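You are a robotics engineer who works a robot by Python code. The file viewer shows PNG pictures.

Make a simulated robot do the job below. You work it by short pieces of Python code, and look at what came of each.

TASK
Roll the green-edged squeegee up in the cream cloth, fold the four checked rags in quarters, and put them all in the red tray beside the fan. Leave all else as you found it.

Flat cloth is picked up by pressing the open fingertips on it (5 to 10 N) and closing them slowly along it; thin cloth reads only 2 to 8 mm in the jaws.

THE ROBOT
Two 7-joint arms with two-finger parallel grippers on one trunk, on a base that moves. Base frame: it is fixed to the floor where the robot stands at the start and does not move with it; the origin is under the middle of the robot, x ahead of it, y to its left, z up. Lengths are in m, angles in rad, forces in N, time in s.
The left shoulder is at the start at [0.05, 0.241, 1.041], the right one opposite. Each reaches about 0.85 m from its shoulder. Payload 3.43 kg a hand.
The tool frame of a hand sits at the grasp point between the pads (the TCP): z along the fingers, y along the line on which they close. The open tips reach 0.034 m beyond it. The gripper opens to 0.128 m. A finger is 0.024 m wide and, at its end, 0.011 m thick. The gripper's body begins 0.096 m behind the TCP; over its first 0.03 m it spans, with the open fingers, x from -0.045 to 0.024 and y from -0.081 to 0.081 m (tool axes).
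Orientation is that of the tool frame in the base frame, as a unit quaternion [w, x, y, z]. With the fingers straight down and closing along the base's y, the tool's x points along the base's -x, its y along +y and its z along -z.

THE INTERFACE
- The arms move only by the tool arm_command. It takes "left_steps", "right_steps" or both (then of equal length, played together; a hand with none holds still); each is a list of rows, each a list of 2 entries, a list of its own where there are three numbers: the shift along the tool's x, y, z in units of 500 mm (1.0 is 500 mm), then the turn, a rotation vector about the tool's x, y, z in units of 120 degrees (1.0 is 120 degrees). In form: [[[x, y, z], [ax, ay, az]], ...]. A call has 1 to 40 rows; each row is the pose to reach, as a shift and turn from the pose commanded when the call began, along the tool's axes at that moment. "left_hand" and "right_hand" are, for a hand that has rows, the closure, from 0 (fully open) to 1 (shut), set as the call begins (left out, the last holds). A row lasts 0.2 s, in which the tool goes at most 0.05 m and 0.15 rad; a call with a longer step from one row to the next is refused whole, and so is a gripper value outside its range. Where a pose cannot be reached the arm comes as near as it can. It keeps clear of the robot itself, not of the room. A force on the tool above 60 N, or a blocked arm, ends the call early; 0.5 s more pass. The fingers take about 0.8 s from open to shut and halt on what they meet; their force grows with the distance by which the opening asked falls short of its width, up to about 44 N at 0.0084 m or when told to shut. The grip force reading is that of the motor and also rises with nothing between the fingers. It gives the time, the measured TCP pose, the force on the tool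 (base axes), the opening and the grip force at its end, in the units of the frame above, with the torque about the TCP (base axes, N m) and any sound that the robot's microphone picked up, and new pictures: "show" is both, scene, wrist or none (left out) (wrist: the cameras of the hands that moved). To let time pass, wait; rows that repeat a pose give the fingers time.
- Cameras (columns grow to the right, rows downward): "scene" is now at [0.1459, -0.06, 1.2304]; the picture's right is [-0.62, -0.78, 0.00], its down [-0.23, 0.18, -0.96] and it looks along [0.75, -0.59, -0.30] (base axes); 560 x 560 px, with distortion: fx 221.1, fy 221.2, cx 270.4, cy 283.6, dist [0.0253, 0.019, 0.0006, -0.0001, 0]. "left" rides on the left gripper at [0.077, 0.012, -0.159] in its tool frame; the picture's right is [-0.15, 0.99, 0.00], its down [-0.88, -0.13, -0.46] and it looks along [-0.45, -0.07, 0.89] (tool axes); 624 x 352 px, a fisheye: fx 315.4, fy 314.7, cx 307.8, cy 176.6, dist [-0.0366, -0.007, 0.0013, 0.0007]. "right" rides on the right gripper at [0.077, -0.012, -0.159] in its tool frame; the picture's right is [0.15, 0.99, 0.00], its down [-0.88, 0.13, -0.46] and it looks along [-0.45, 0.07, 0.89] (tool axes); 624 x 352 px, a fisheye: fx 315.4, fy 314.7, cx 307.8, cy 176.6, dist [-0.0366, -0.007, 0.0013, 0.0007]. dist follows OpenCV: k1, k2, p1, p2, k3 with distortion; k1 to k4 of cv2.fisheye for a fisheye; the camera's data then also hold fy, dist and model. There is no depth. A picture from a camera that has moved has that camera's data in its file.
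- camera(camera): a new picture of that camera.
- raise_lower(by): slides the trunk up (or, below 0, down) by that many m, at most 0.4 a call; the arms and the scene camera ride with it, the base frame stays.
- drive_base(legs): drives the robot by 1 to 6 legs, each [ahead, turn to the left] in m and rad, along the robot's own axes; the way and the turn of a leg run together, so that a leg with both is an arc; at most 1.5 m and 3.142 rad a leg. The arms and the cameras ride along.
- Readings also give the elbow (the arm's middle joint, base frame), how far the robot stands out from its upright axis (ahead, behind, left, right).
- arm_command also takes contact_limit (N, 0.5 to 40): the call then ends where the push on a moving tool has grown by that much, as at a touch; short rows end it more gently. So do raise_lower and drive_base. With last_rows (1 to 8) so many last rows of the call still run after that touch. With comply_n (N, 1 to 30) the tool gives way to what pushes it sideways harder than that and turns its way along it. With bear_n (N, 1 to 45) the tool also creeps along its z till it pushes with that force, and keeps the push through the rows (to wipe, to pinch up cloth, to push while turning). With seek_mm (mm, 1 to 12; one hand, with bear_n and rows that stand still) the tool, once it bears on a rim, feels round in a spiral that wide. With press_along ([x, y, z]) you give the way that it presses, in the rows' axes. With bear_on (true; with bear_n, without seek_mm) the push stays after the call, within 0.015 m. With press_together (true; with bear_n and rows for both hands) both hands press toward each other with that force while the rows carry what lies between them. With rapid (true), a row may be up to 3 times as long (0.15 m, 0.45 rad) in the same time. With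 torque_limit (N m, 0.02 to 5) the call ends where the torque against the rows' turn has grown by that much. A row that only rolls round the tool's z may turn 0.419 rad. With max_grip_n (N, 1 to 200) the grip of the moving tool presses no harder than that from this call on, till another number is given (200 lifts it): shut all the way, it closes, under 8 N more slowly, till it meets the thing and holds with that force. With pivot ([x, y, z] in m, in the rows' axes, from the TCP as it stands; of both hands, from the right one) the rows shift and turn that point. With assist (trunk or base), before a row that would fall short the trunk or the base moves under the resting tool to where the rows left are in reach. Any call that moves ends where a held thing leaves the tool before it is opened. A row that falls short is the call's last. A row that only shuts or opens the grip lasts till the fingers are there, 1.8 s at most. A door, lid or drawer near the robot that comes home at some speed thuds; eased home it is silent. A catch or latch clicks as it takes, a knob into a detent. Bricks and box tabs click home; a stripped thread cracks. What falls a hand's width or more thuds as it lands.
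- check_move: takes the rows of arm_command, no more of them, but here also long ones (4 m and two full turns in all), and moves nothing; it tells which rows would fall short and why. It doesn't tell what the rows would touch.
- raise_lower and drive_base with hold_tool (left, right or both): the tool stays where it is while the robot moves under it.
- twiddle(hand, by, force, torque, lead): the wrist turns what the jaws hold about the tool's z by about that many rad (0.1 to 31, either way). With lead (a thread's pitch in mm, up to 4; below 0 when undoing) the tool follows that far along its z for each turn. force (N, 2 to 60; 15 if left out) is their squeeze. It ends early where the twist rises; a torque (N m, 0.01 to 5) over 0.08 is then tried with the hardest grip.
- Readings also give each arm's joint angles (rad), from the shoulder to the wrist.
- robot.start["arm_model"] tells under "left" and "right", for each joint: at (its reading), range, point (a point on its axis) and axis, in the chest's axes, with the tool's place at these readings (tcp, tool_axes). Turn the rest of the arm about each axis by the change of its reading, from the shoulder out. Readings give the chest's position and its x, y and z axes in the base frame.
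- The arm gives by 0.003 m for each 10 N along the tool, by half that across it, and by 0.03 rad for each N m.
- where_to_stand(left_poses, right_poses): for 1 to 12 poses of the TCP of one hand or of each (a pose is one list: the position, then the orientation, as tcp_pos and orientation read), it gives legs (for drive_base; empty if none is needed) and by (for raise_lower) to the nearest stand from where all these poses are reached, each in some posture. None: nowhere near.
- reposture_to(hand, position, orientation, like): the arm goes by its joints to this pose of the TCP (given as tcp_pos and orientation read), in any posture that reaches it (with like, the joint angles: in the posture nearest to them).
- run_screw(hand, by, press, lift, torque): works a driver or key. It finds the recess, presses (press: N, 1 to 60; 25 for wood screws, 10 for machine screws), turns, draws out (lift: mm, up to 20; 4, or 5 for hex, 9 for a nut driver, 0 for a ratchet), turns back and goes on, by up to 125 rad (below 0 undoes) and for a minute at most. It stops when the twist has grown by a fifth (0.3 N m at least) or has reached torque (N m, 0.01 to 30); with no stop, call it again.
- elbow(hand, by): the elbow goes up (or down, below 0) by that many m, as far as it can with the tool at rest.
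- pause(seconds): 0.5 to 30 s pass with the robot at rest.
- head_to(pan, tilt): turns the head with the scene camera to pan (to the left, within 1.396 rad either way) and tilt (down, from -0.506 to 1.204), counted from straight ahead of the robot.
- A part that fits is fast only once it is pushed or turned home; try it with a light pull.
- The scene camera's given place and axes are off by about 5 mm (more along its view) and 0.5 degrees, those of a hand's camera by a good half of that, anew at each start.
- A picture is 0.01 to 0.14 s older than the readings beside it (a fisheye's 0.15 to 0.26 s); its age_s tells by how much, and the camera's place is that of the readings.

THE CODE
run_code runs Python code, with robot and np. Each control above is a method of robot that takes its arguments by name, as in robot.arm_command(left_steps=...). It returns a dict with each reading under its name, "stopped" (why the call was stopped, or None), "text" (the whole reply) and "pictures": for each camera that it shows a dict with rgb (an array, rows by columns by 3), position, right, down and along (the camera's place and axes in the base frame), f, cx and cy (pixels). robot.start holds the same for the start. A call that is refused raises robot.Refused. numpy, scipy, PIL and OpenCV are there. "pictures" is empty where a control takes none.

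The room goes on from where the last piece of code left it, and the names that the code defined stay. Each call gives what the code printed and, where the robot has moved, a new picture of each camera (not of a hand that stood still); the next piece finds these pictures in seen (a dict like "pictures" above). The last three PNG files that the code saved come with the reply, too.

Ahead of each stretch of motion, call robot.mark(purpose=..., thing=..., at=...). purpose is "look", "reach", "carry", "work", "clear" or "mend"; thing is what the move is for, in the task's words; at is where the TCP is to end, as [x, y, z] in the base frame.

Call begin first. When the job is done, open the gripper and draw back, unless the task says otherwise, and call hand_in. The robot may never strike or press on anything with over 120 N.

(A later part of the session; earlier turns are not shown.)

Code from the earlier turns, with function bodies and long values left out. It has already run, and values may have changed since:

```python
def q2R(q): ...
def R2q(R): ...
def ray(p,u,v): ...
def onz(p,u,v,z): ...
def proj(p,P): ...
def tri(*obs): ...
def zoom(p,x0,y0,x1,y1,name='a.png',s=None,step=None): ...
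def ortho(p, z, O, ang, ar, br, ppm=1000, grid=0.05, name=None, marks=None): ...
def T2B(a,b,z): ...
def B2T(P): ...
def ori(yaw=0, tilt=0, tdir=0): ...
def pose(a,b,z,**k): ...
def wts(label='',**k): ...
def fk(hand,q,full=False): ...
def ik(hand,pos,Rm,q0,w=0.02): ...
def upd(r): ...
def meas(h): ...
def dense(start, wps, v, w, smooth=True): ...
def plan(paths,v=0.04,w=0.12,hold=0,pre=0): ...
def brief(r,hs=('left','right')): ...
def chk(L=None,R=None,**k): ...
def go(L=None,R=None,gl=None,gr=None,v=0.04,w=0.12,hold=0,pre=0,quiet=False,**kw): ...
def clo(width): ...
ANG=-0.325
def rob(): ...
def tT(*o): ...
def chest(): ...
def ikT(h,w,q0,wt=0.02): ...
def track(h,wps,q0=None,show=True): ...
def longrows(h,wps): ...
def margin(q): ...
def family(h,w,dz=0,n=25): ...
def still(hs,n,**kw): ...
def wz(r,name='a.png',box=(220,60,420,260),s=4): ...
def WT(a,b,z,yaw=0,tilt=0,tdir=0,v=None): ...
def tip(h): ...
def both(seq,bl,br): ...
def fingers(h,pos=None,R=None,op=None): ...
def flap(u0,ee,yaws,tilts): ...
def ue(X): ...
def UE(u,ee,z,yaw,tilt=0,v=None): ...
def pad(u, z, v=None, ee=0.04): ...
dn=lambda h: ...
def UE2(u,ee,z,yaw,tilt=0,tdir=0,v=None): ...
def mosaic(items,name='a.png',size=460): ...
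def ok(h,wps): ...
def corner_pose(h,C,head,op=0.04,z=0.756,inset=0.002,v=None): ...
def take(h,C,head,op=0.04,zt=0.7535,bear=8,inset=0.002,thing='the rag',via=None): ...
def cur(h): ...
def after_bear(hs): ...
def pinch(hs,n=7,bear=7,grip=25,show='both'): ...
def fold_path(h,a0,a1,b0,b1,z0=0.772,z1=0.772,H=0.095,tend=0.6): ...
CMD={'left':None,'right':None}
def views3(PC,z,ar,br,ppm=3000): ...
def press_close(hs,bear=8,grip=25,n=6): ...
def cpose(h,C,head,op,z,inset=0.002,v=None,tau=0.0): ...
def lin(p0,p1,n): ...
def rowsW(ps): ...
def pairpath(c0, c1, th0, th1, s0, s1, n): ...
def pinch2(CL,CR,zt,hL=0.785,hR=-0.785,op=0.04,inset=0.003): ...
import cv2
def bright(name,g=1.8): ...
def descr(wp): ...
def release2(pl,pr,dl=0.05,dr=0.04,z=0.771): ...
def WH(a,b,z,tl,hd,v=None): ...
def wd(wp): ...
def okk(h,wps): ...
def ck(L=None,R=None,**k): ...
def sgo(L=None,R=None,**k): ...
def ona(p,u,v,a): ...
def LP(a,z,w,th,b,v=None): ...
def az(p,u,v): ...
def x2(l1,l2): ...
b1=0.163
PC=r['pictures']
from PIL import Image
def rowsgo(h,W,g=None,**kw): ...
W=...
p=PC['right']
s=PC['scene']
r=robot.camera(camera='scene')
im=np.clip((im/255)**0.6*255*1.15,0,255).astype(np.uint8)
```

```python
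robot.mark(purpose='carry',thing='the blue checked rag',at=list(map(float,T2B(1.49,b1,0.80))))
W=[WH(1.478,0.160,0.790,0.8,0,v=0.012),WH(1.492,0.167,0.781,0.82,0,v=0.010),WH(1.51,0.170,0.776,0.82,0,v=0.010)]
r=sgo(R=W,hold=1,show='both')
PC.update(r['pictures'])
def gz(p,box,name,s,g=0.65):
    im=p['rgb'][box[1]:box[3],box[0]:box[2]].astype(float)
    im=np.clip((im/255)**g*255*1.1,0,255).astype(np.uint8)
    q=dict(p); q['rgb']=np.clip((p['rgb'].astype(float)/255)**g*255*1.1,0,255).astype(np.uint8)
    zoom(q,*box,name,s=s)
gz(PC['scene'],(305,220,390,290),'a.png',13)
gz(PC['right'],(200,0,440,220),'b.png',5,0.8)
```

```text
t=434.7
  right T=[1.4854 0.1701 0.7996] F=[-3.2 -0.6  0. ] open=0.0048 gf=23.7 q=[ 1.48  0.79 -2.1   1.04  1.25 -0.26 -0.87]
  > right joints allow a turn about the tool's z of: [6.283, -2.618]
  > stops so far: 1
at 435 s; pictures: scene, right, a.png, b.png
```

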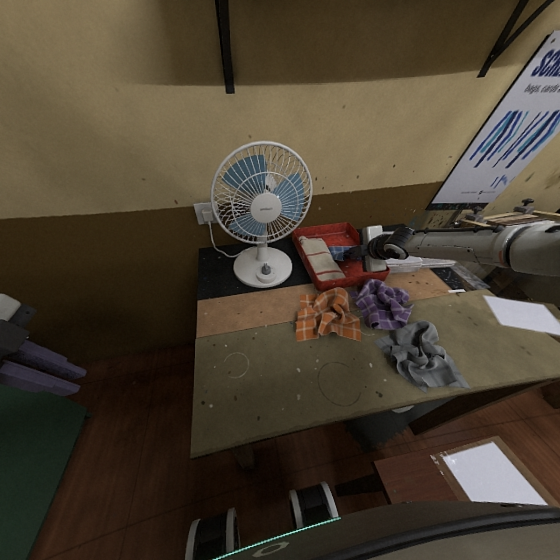

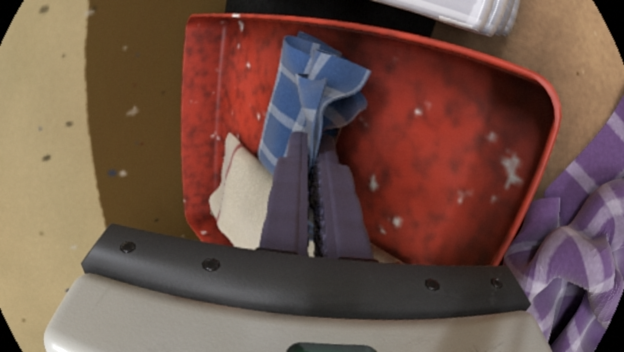

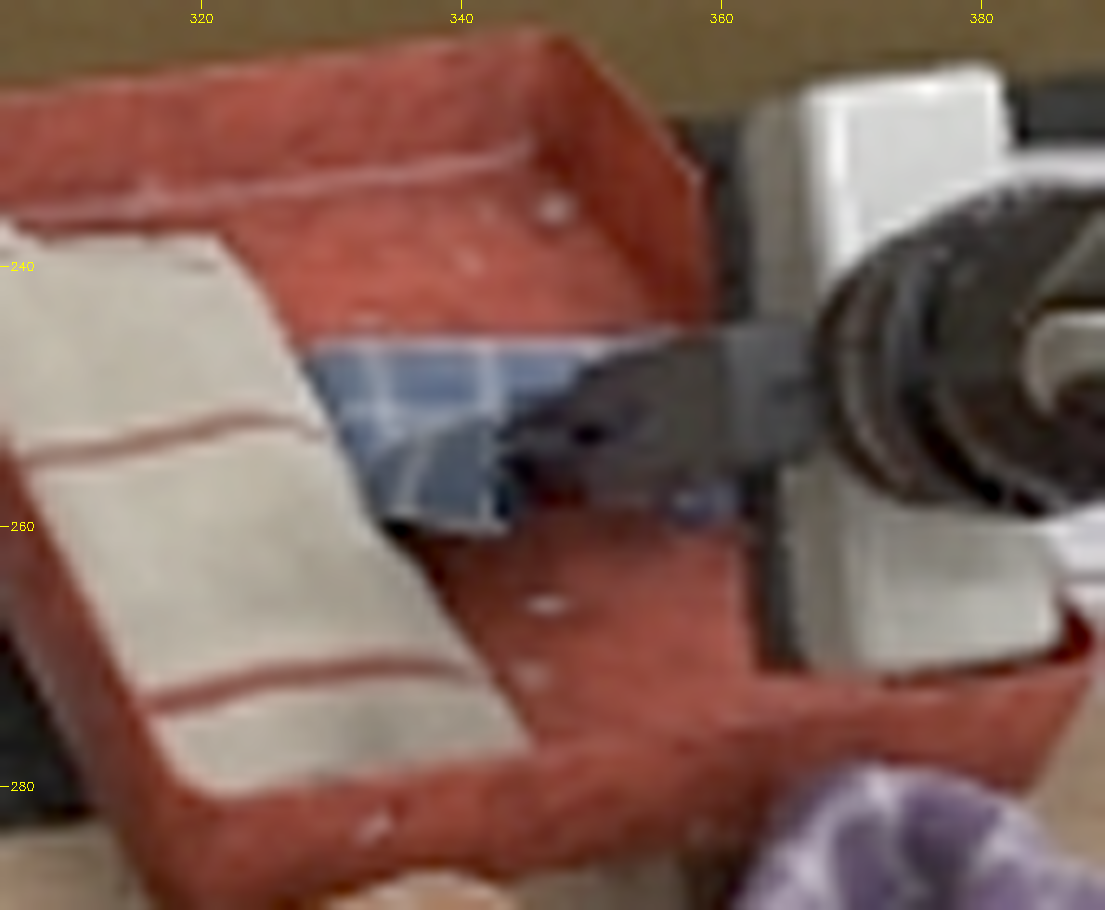

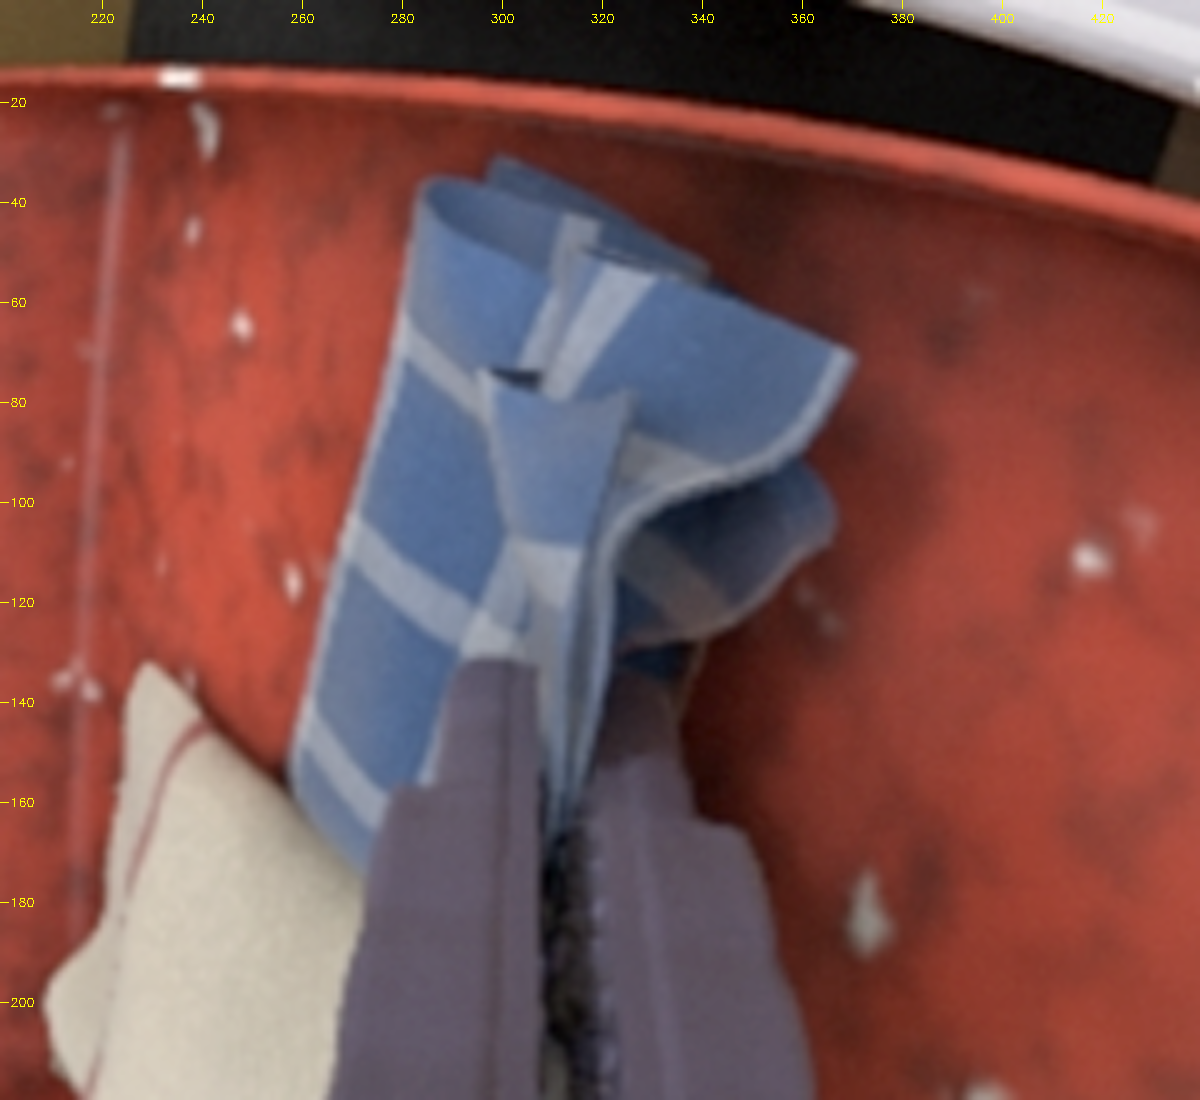

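```python
r=robot.camera(camera='right'); p=PC['right']=r['pictures']['right']
for uv in [(258,152),(284,36),(299,31),(341,53),(370,71),(366,102),(296,74),(326,78),(339,130),(225,25),(217,130)]:
    print(uv,[np.round(B2T(onz(p,*uv,z)),3) for z in (0.757,0.765,0.78)])
ortho(p,0.762,(0,0),ANG,(1.42,1.70),(0.05,0.28),4000,0.02,'a.png')
print(tip('right'))
for a in (1.53,1.545,1.555):
    print(a,wd(WH(a,0.166,0.773,0.85,0)))
```

```text
(258, 152) [array([1.591, 0.209, 0.757]), array([1.58 , 0.203, 0.765]), array([1.56 , 0.192, 0.78 ])]
(284, 36) [array([1.575, 0.101, 0.757]), array([1.565, 0.1  , 0.765]), array([1.546, 0.1  , 0.78 ])]
(299, 31) [array([1.558, 0.095, 0.757]), array([1.549, 0.095, 0.765]), array([1.532, 0.095, 0.78 ])]
(341, 53) [array([1.514, 0.105, 0.757]), array([1.507, 0.104, 0.765]), array([1.494, 0.103, 0.78 ])]
(370, 71) [array([1.489, 0.112, 0.757]), array([1.483, 0.111, 0.765]), array([1.473, 0.109, 0.78 ])]
(366, 102) [array([1.487, 0.131, 0.757]), array([1.481, 0.129, 0.765]), array([1.471, 0.126, 0.78 ])]
(296, 74) [array([1.554, 0.128, 0.757]), array([1.545, 0.127, 0.765]), array([1.529, 0.123, 0.78 ])]
(326, 78) [array([1.523, 0.125, 0.757]), array([1.516, 0.123, 0.765]), array([1.502, 0.12 , 0.78 ])]
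(339, 130) [array([1.504, 0.156, 0.757]), array([1.497, 0.153, 0.765]), array([1.485, 0.147, 0.78 ])]
(225, 25) [array([1.674, 0.097, 0.757]), array([1.659, 0.097, 0.765]), array([1.631, 0.096, 0.78 ])]
(217, 130) [array([1.672, 0.214, 0.757]), array([1.657, 0.208, 0.765]), array([1.63 , 0.197, 0.78 ])]
[1.5103 0.1702 0.7764]
1.53 0.566
1.545 0.58
1.555 0.589
at 435 s; pictures: a.png
```

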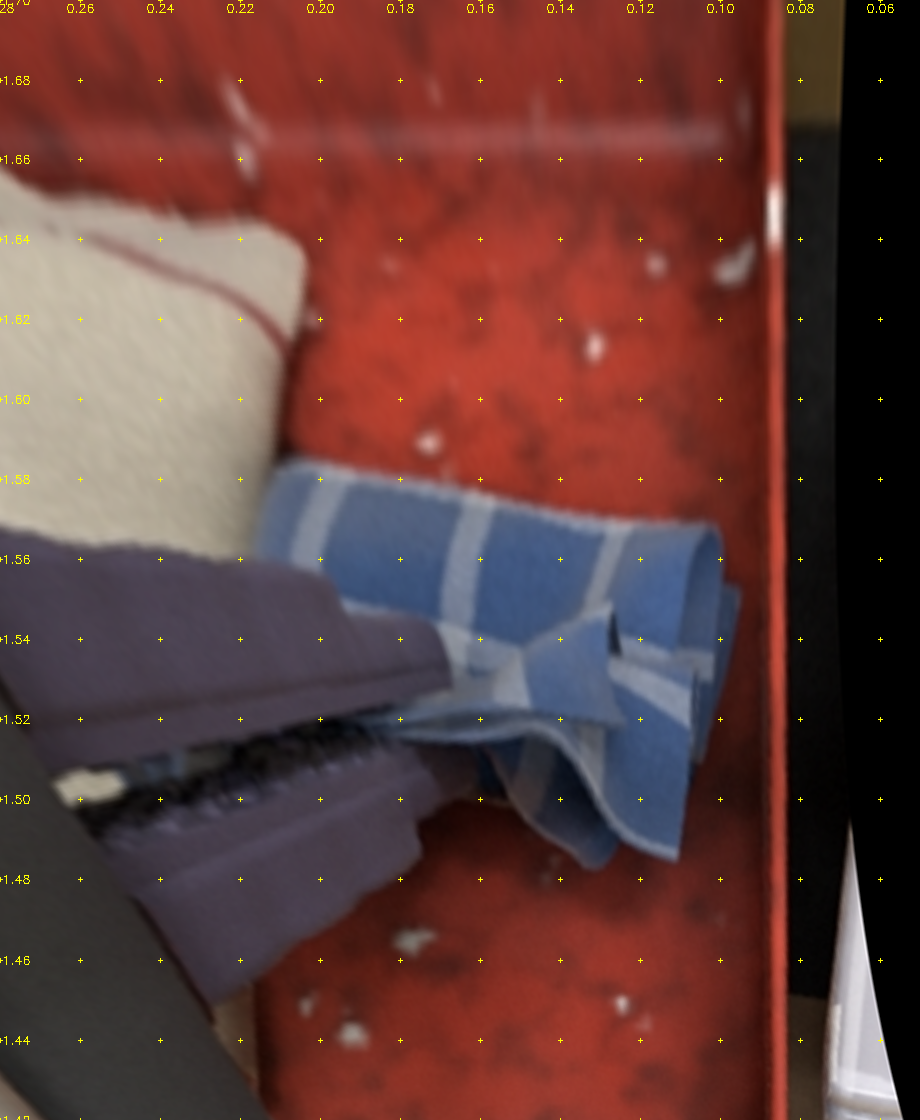

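```python
robot.mark(purpose='carry',thing='the blue checked rag',at=list(map(float,T2B(1.465,0.166,0.797))))
r=sgo(R=[WH(1.487,0.166,0.7725,0.74,0,v=0.012)],hold=1,show='wrist')
PC.update(r['pictures'])
r=robot.camera(camera='right'); p=PC['right']=r['pictures']['right']
ortho(p,0.762,(0,0),ANG,(1.42,1.66),(0.05,0.28),4000,0.02,'a.png')
```

```text
t=435.6
  right T=[1.4646 0.1659 0.7977] F=[-1.1 -0.9 -0.9] open=0.0048 gf=23.5 q=[ 1.48  0.84 -2.06  1.11  1.35 -0.36 -1.  ]
  > right joints allow a turn about the tool's z of: [4.189, -2.094]
  > stops so far: 1
at 436 s; pictures: scene, right, a.png
```

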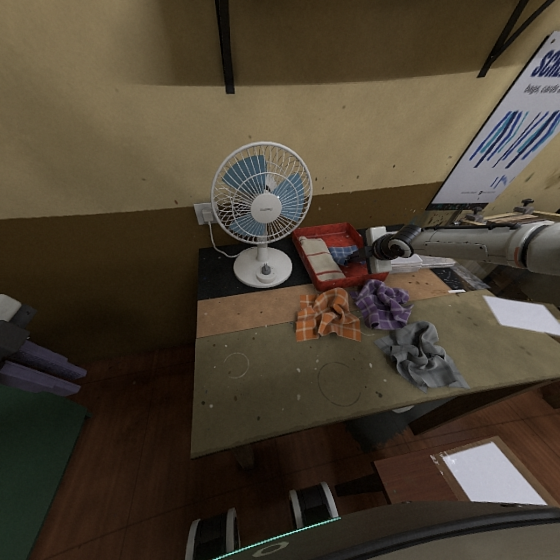

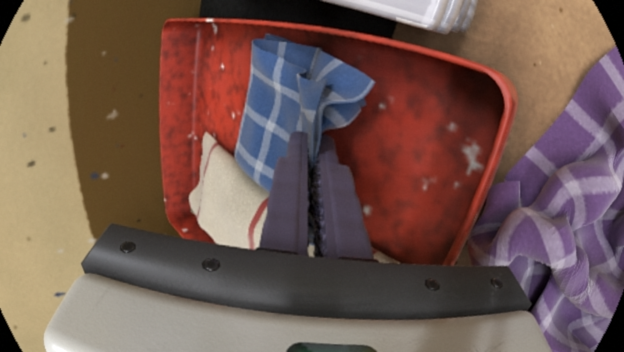

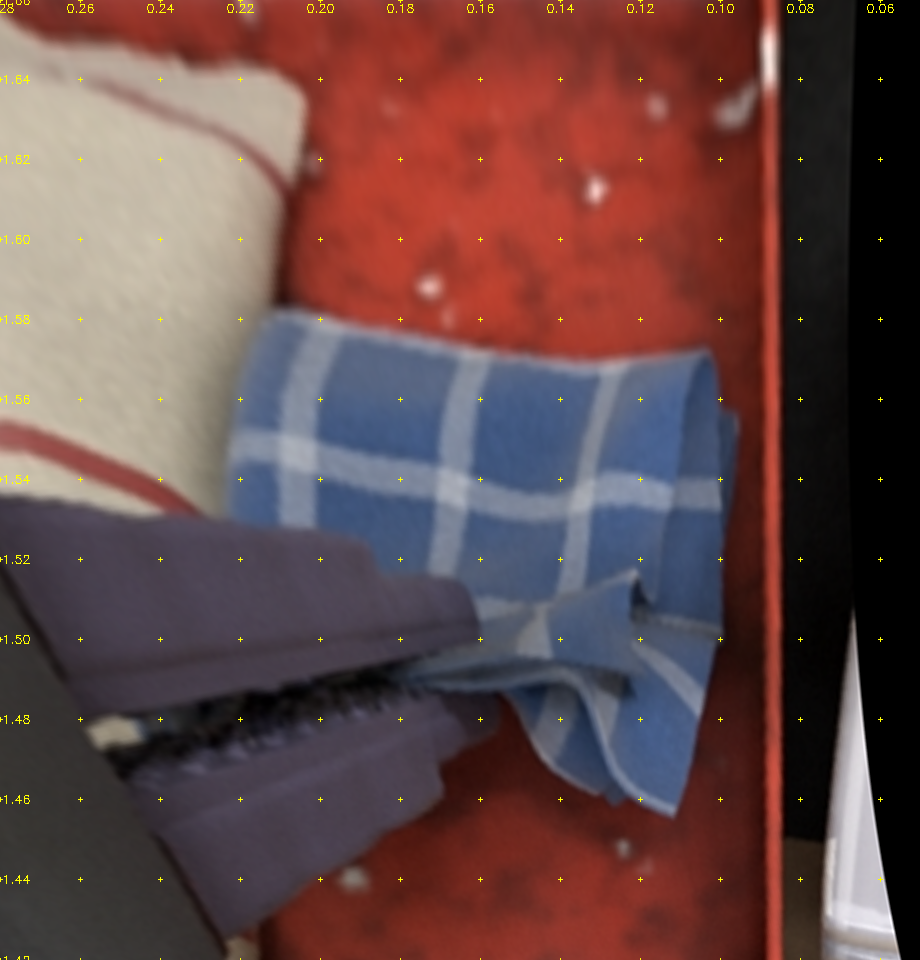

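```python
robot.mark(purpose='clear',thing='the blue checked rag',at=list(map(float,T2B(1.40,0.175,0.88))))
W=[WH(1.485,0.166,0.7745,0.72,0,v=0.002),WH(1.462,0.166,0.7765,0.64,0,v=0.010),WH(1.445,0.166,0.783,0.58,0,v=0.012),WH(1.428,0.168,0.815,0.55,0,v=0.025),WH(1.42,0.175,0.865,0.5,0,v=0.035)]
r=sgo(R=W,gr=clo(0.015),pre=2,hold=1,max_grip_n=200,show='both')
PC.update(r['pictures'])
p=PC['right']
ortho(p,0.762,(0,0),ANG,(1.38,1.66),(0.05,0.30),3600,0.02,'a.png')
gz(PC['scene'],(295,215,395,295),'b.png',11)
```

```text
t=438.7
  right T=[1.4039 0.1757 0.8948] F=[-0.8  0.1  0. ] open=0.0150 gf=0.1 q=[ 1.79  0.99 -2.04  1.38  1.54 -0.85 -1.13]
  > right joints allow a turn about the tool's z of: [4.014, -1.745]
  > stops so far: 1
at 439 s; pictures: scene, right, a.png, b.png
```

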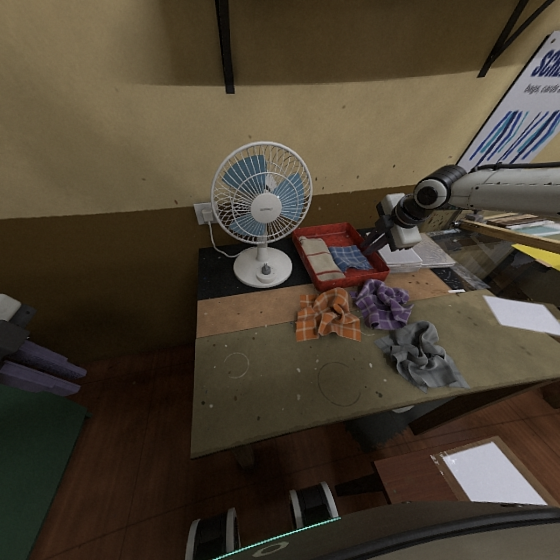

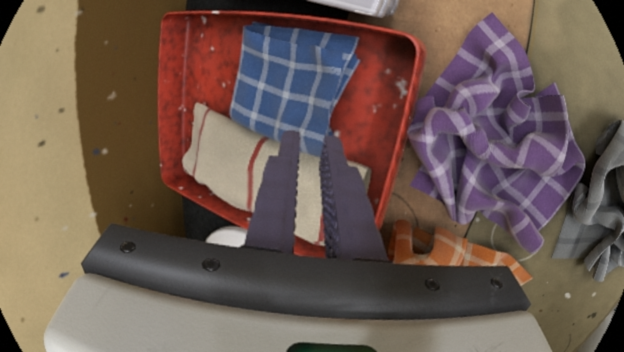

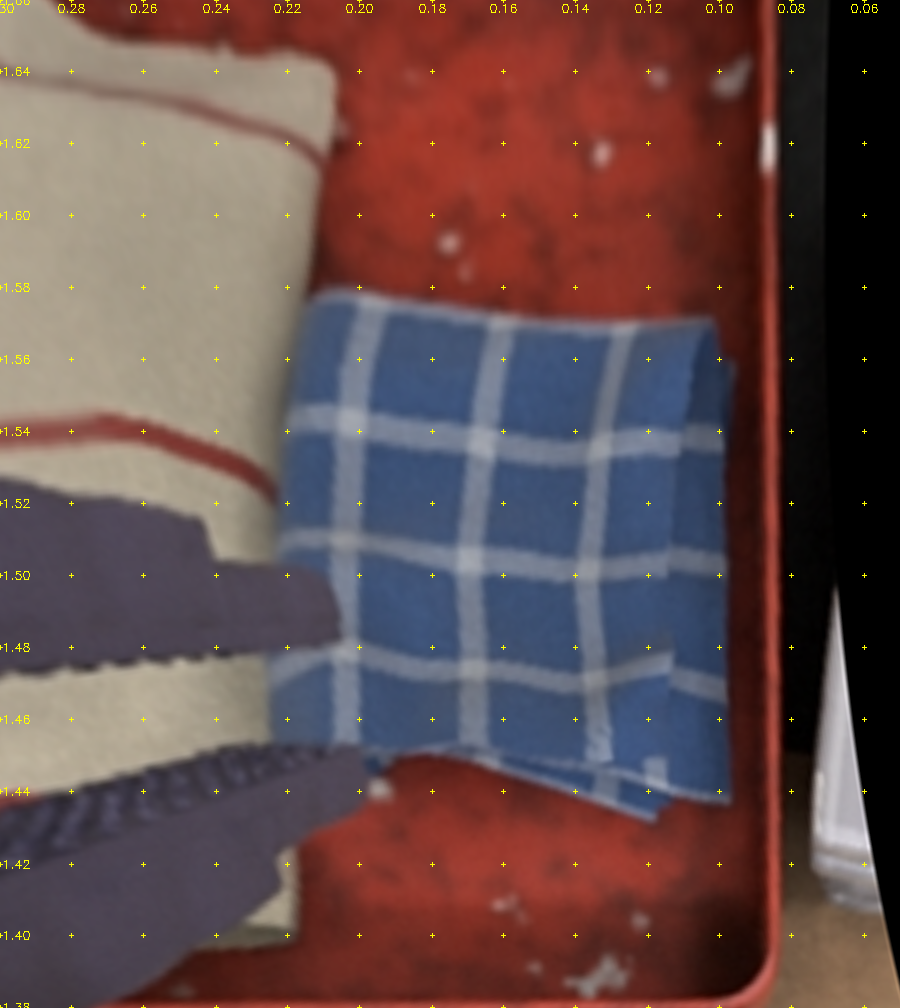

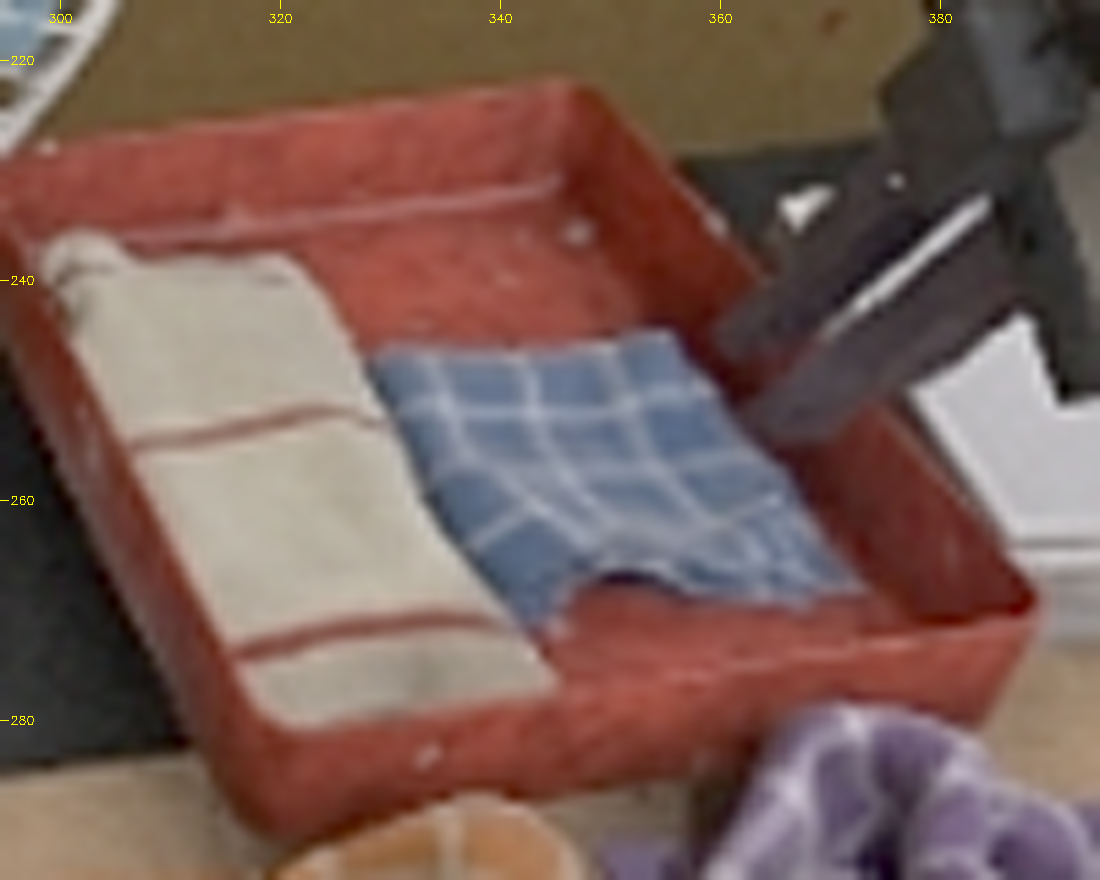

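```python
PURP=PC['right']
ims=[robot.camera(camera='scene')['pictures']['scene'] for _ in range(4)]
S=dict(ims[0]); S['rgb']=np.mean([i['rgb'].astype(float) for i in ims],0)
S['rgb']=np.clip((S['rgb']/255)**0.7*255*1.15,0,255).astype(np.uint8); PC['scene']=ims[0]
ortho(S,0.757,(0,0),ANG,(1.0,1.45),(0.0,0.55),2400,0.05,'a.png')
zoom(S,285,275,375,350,'b.png',s=13)
q=dict(PURP); q['rgb']=np.clip((q['rgb']/255.)**0.8*255*1.1,0,255).astype(np.uint8)
ortho(q,0.757,(0,0),ANG,(1.12,1.42),(0.0,0.32),3400,0.02,'c.png')
```

```text
at 439 s; pictures: a.png, b.png, c.png
```

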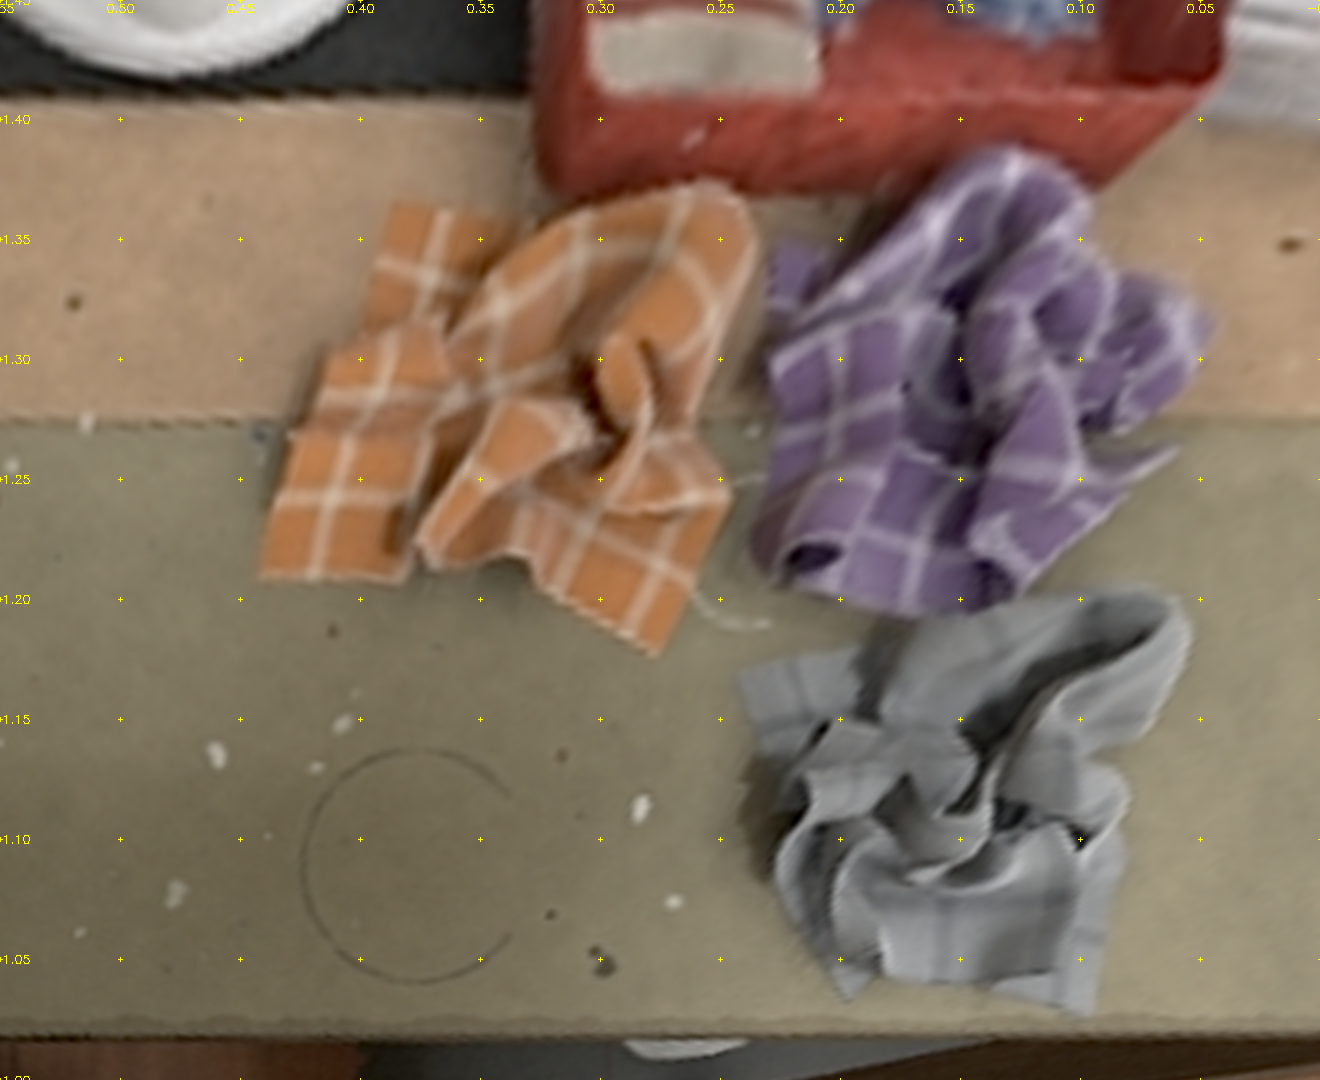

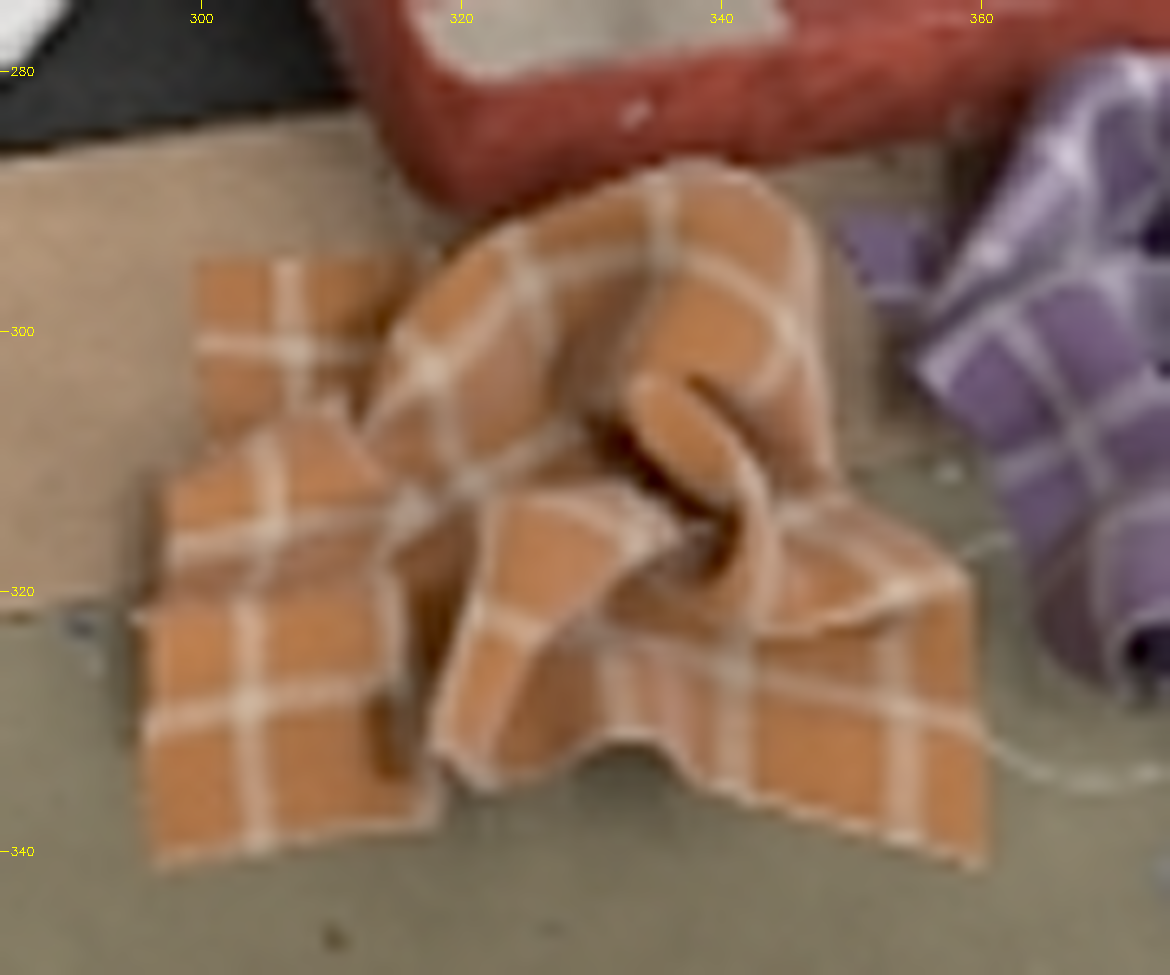

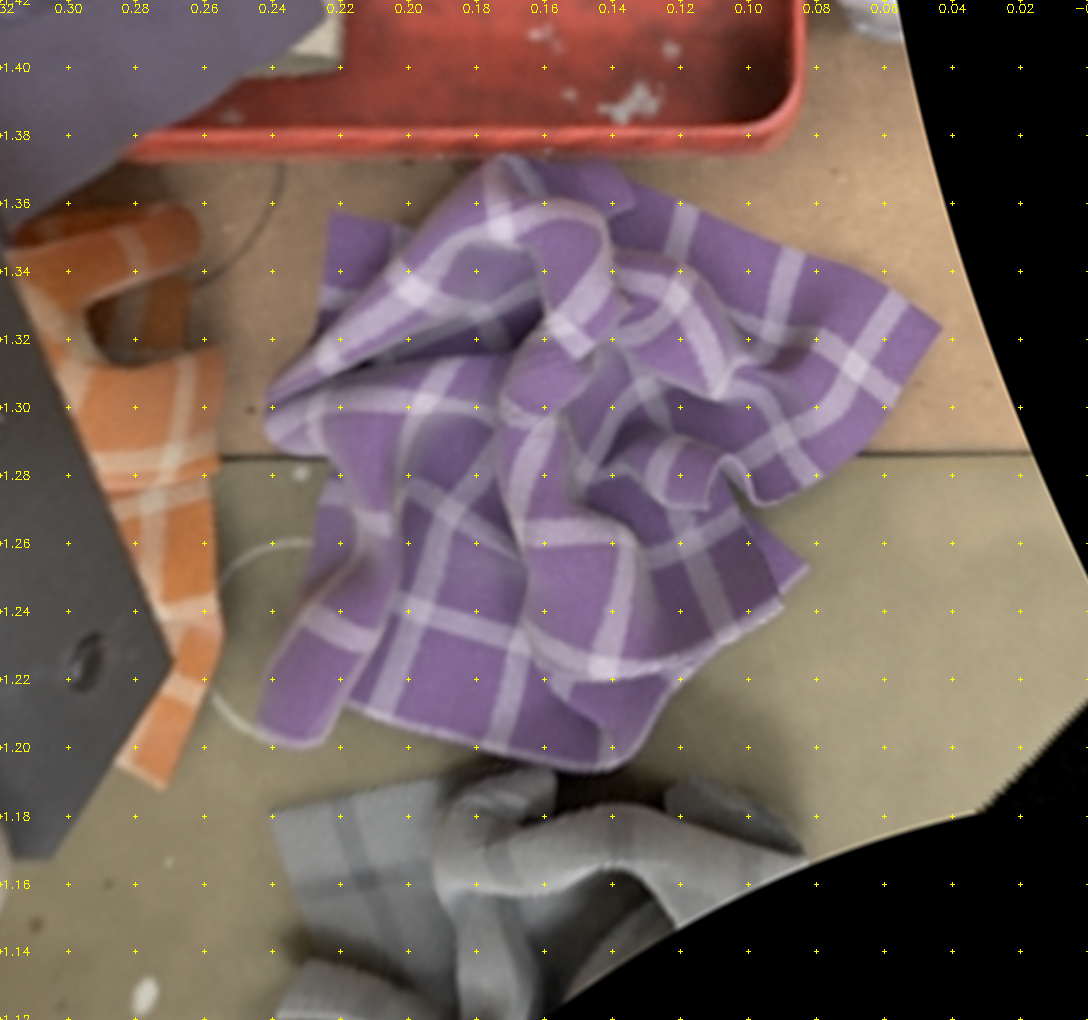

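```python
print(tip('left'),tip('right'))
NL=np.array([1.215,0.44]); FL=np.array([1.371,0.386])
def uvec(d): return np.array([np.cos(d),np.sin(d)])
pN=NL-0.013*uvec(np.radians(127)); pF=FL-0.013*uvec(np.radians(32))
Lw=[WT(1.18,0.66,0.86,-0.7,0.35,-1.2),WT(pN[0]-0.008,pN[1]+0.02,0.80,0.3,0.5,-1.1)]
Rw=[WT(1.37,0.27,0.865,1.75,0.45,0.6),WT(pF[0]-0.008,pF[1]-0.012,0.805,1.9,0.4,1.0)]
print(pN,pF)
print(ck(Lw,Rw))
print(ck(Lw+[WT(*pN,0.753,0.3,0.5,-1.1)],Rw+[WT(*pF,0.753,1.9,0.4,1.0)]))
```

```text
[1.1605 0.88   0.8607] [1.4201 0.1758 0.8649]
[1.2228 0.4296] [1.36   0.3791]
every row is in reach
every row is in reach
at 439 s; pictures: scene
```

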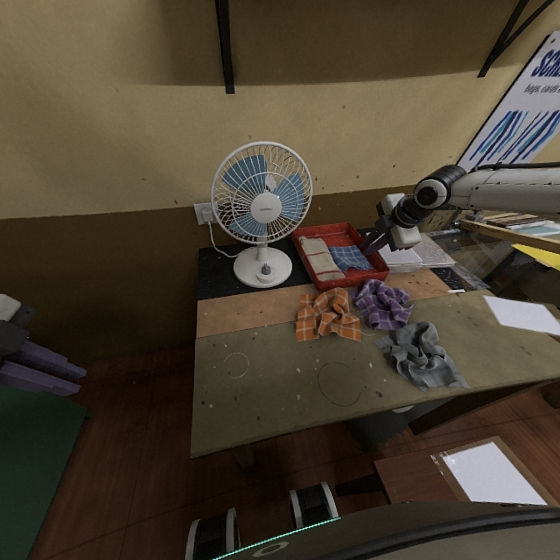

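```python
robot.mark(purpose='reach',thing='the orange checked rag',at=list(map(float,T2B(*pN,0.785))))
r=sgo(Lw,Rw,gl=1.0,gr=1.0,hold=1,max_grip_n=20,show='both')
PC.update(r['pictures'])
def G(p,g=0.8,k=1.1):
    q=dict(p); q['rgb']=np.clip((p['rgb']/255.)**g*255*k,0,255).astype(np.uint8); return q
ortho(G(PC['left']),0.755,(0,0),ANG,(1.14,1.42),(0.22,0.52),3400,0.02,'a.png')
ortho(G(PC['right']),0.753,(0,0),ANG,(1.14,1.42),(0.22,0.52),3400,0.02,'b.png')
```

```text
t=442.6
  left T=[1.2085 0.464  0.8289] F=[0.5 0.2 0.5] open=0.0007 gf=0.1 q=[ 1.11  0.17 -1.42  1.68  0.94 -1.22  1.78]
  right T=[1.3453 0.3565 0.8364] F=[-1.4 -0.5 -2.2] open=0.0000 gf=9.9 q=[ 1.62  0.82 -1.94  1.45  1.84 -0.88 -1.39]
  > left joints allow a turn about the tool's z of: [5.236, -1.745]
  > right joints allow a turn about the tool's z of: [4.538, -1.571]
  > stops so far: 1
at 443 s; pictures: scene, right, left, a.png, b.png
```

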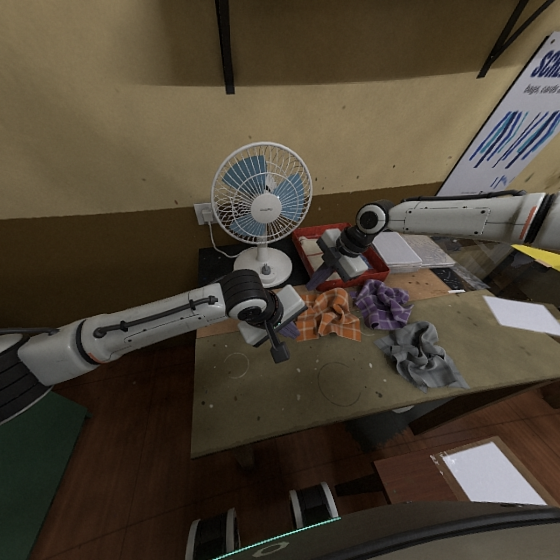

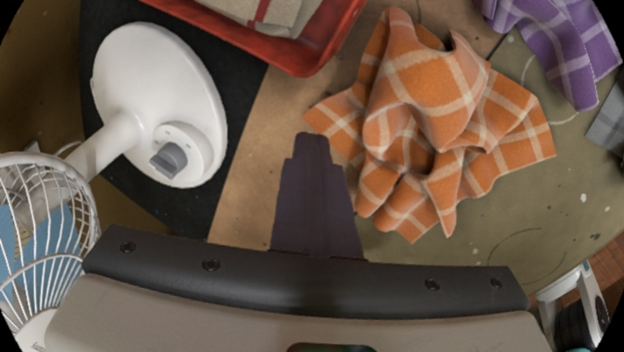

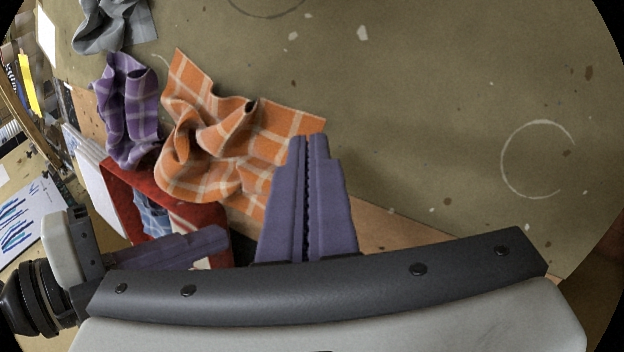

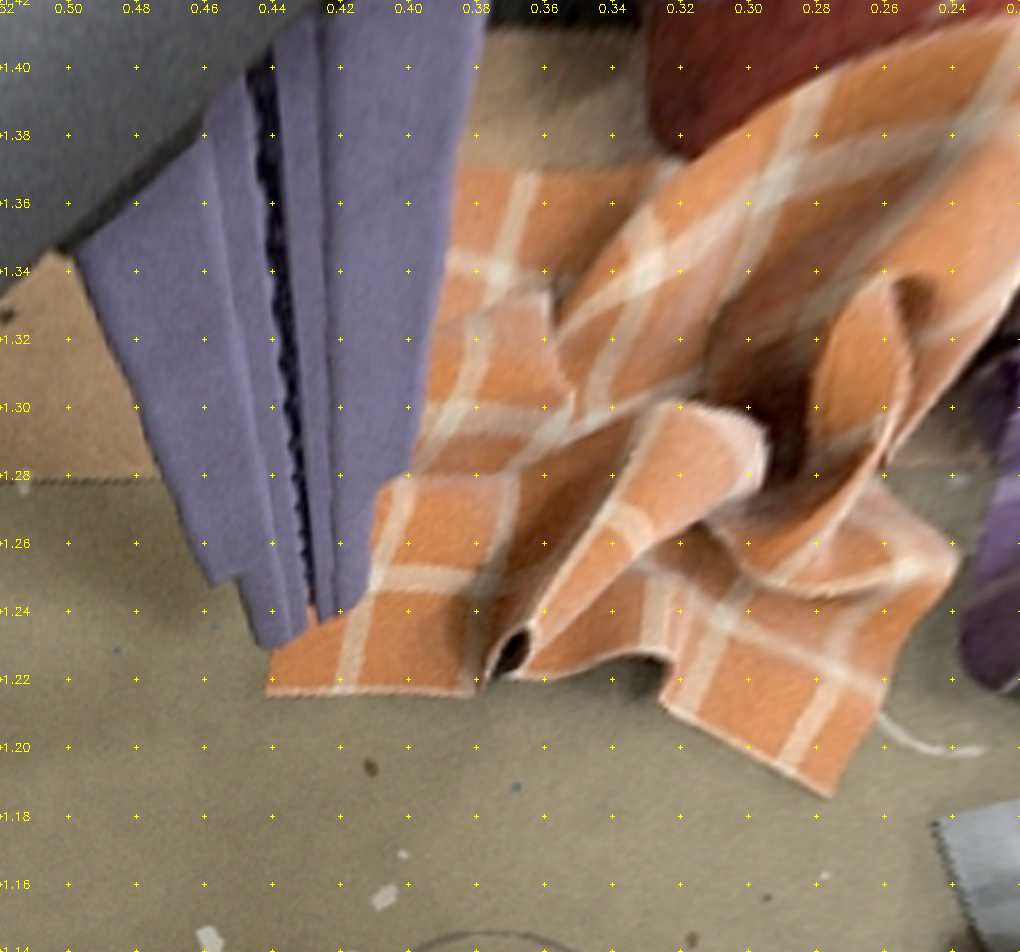

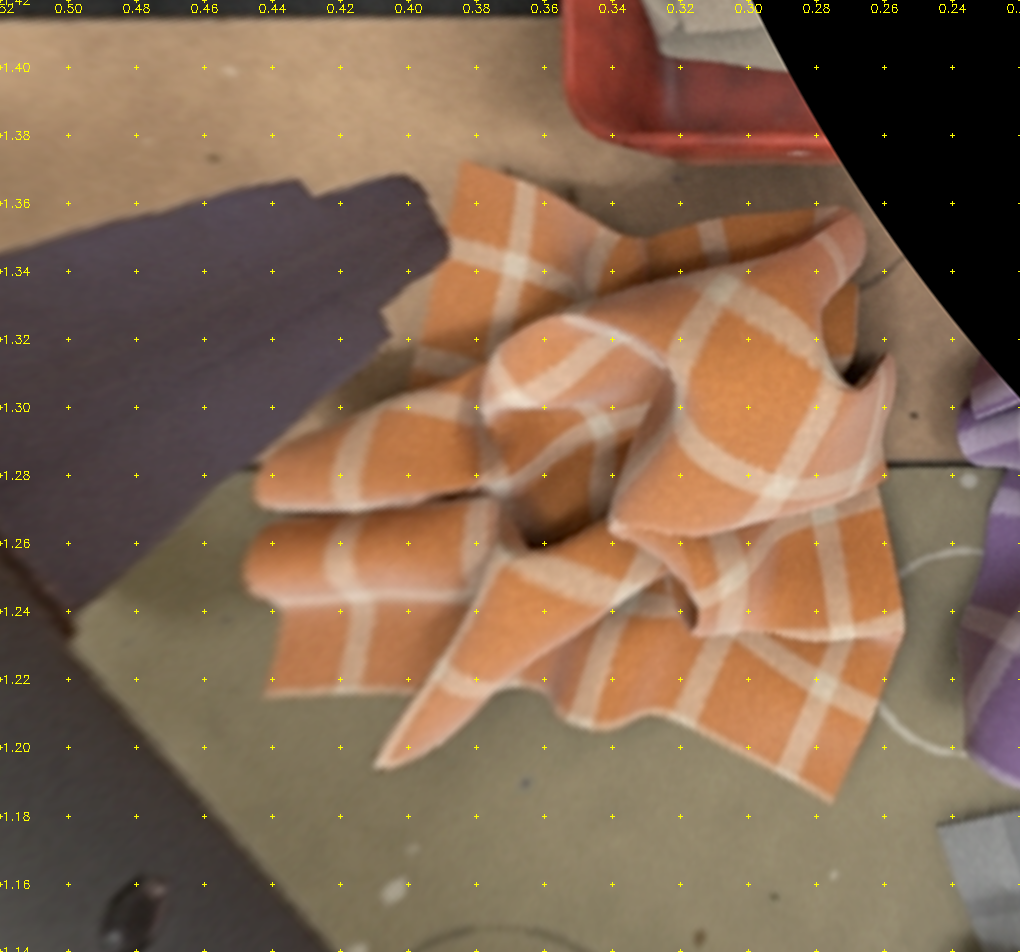

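```python
NL=np.array([1.215,0.442]); FL=np.array([1.372,0.384])
pN=NL-0.022*uvec(np.radians(127)); pF=FL-0.007*uvec(np.radians(32))
Lw=[WT(pN[0]-0.003,pN[1]+0.005,0.772,0.3,0.42,-1.1,v=0.025),WT(*pN,0.761,0.3,0.4,-1.1,v=0.012)]
Rw=[WT(pF[0]-0.002,pF[1]-0.003,0.770,1.9,0.32,1.0,v=0.025),WT(*pF,0.758,1.9,0.3,1.0,v=0.012)]
r=sgo(Lw,Rw,quiet=True)
robot.mark(purpose='work',thing='the orange checked rag',at=list(map(float,T2B(1.18,0.53,0.79))))
r=still(['left','right'],4,bear_n=7)
after_bear(['left','right'])
tl,tr=tip('left'),tip('right'); print(tl,tr)
```

```text
t=444.7
  left T=[1.2235 0.4365 0.7906] F=[1.2 1.7 5.6] open=0.0004 gf=0.1 q=[ 1.12  0.   -1.46  1.41  0.99 -1.21  1.69]
  right T=[1.3625 0.3737 0.7881] F=[-2.  -0.6  5.1] open=0.0000 gf=10.1 q=[ 1.56  0.64 -2.    1.26  1.86 -0.88 -1.39]
  > left joints allow a turn about the tool's z of: [4.887, -1.745]
  > right joints allow a turn about the tool's z of: [4.538, -1.571]
  > stops so far: 1
[1.2294 0.4248 0.7593] [1.3679 0.3822 0.7556]
at 445 s; pictures: scene, right, left
```

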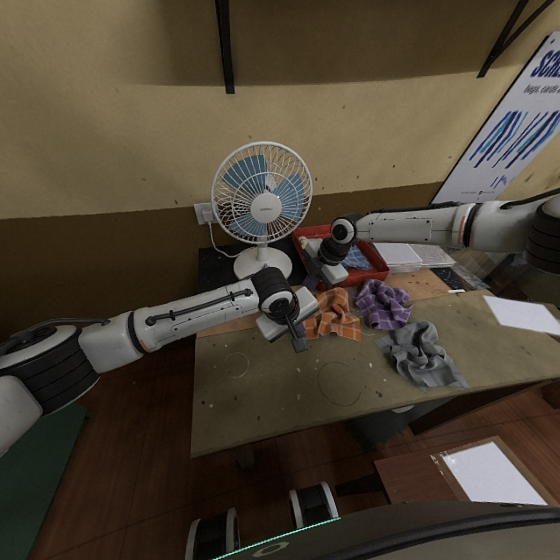

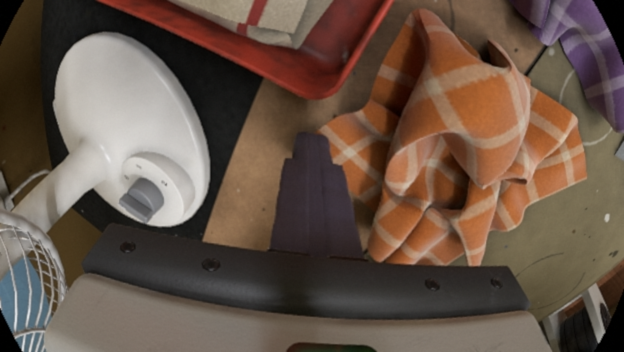

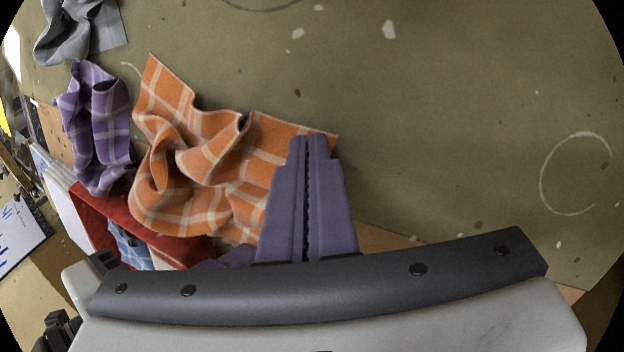

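```python
zl=tl[2]-0.0028; zr=tr[2]-0.0028
Lw=[WT(1.184,0.517,zl,-0.15,0.4,-1.55)]
Rw=[WT(1.357,0.387,zr,1.55,0.3,0.65)]
r=sgo(Lw,Rw,v=0.018,bear_n=7,hold=1,show='both')
after_bear(['left','right']); PC.update(r['pictures'])
tl,tr=tip('left'),tip('right'); print(tl,tr)
ortho(G(PC['left']),0.755,(0,0),ANG,(1.12,1.42),(0.24,0.58),3200,0.02,'a.png')
ortho(G(PC['right']),0.753,(0,0),ANG,(1.12,1.42),(0.24,0.58),3200,0.02,'b.png')
```

```text
t=446.7
  left T=[1.1862 0.521  0.79  ] F=[ 1.  -5.3 19. ] open=0.0000 gf=0.0 q=[ 1.1   0.31 -1.45  1.68  1.21 -1.18  1.17]
  right T=[1.3503 0.3822 0.788 ] F=[ 1.2 -1.4  7.4] open=0.0000 gf=9.7 q=[ 1.63  0.65 -2.1   1.44  1.65 -0.78 -0.78]
  > left joints allow a turn about the tool's z of: [4.189, -2.443]
  > right joints allow a turn about the tool's z of: [3.84, -2.094]
  > stops so far: 1
[1.1868 0.5072 0.7589] [1.3586 0.3883 0.7556]
at 447 s; pictures: scene, right, left, a.png, b.png
```

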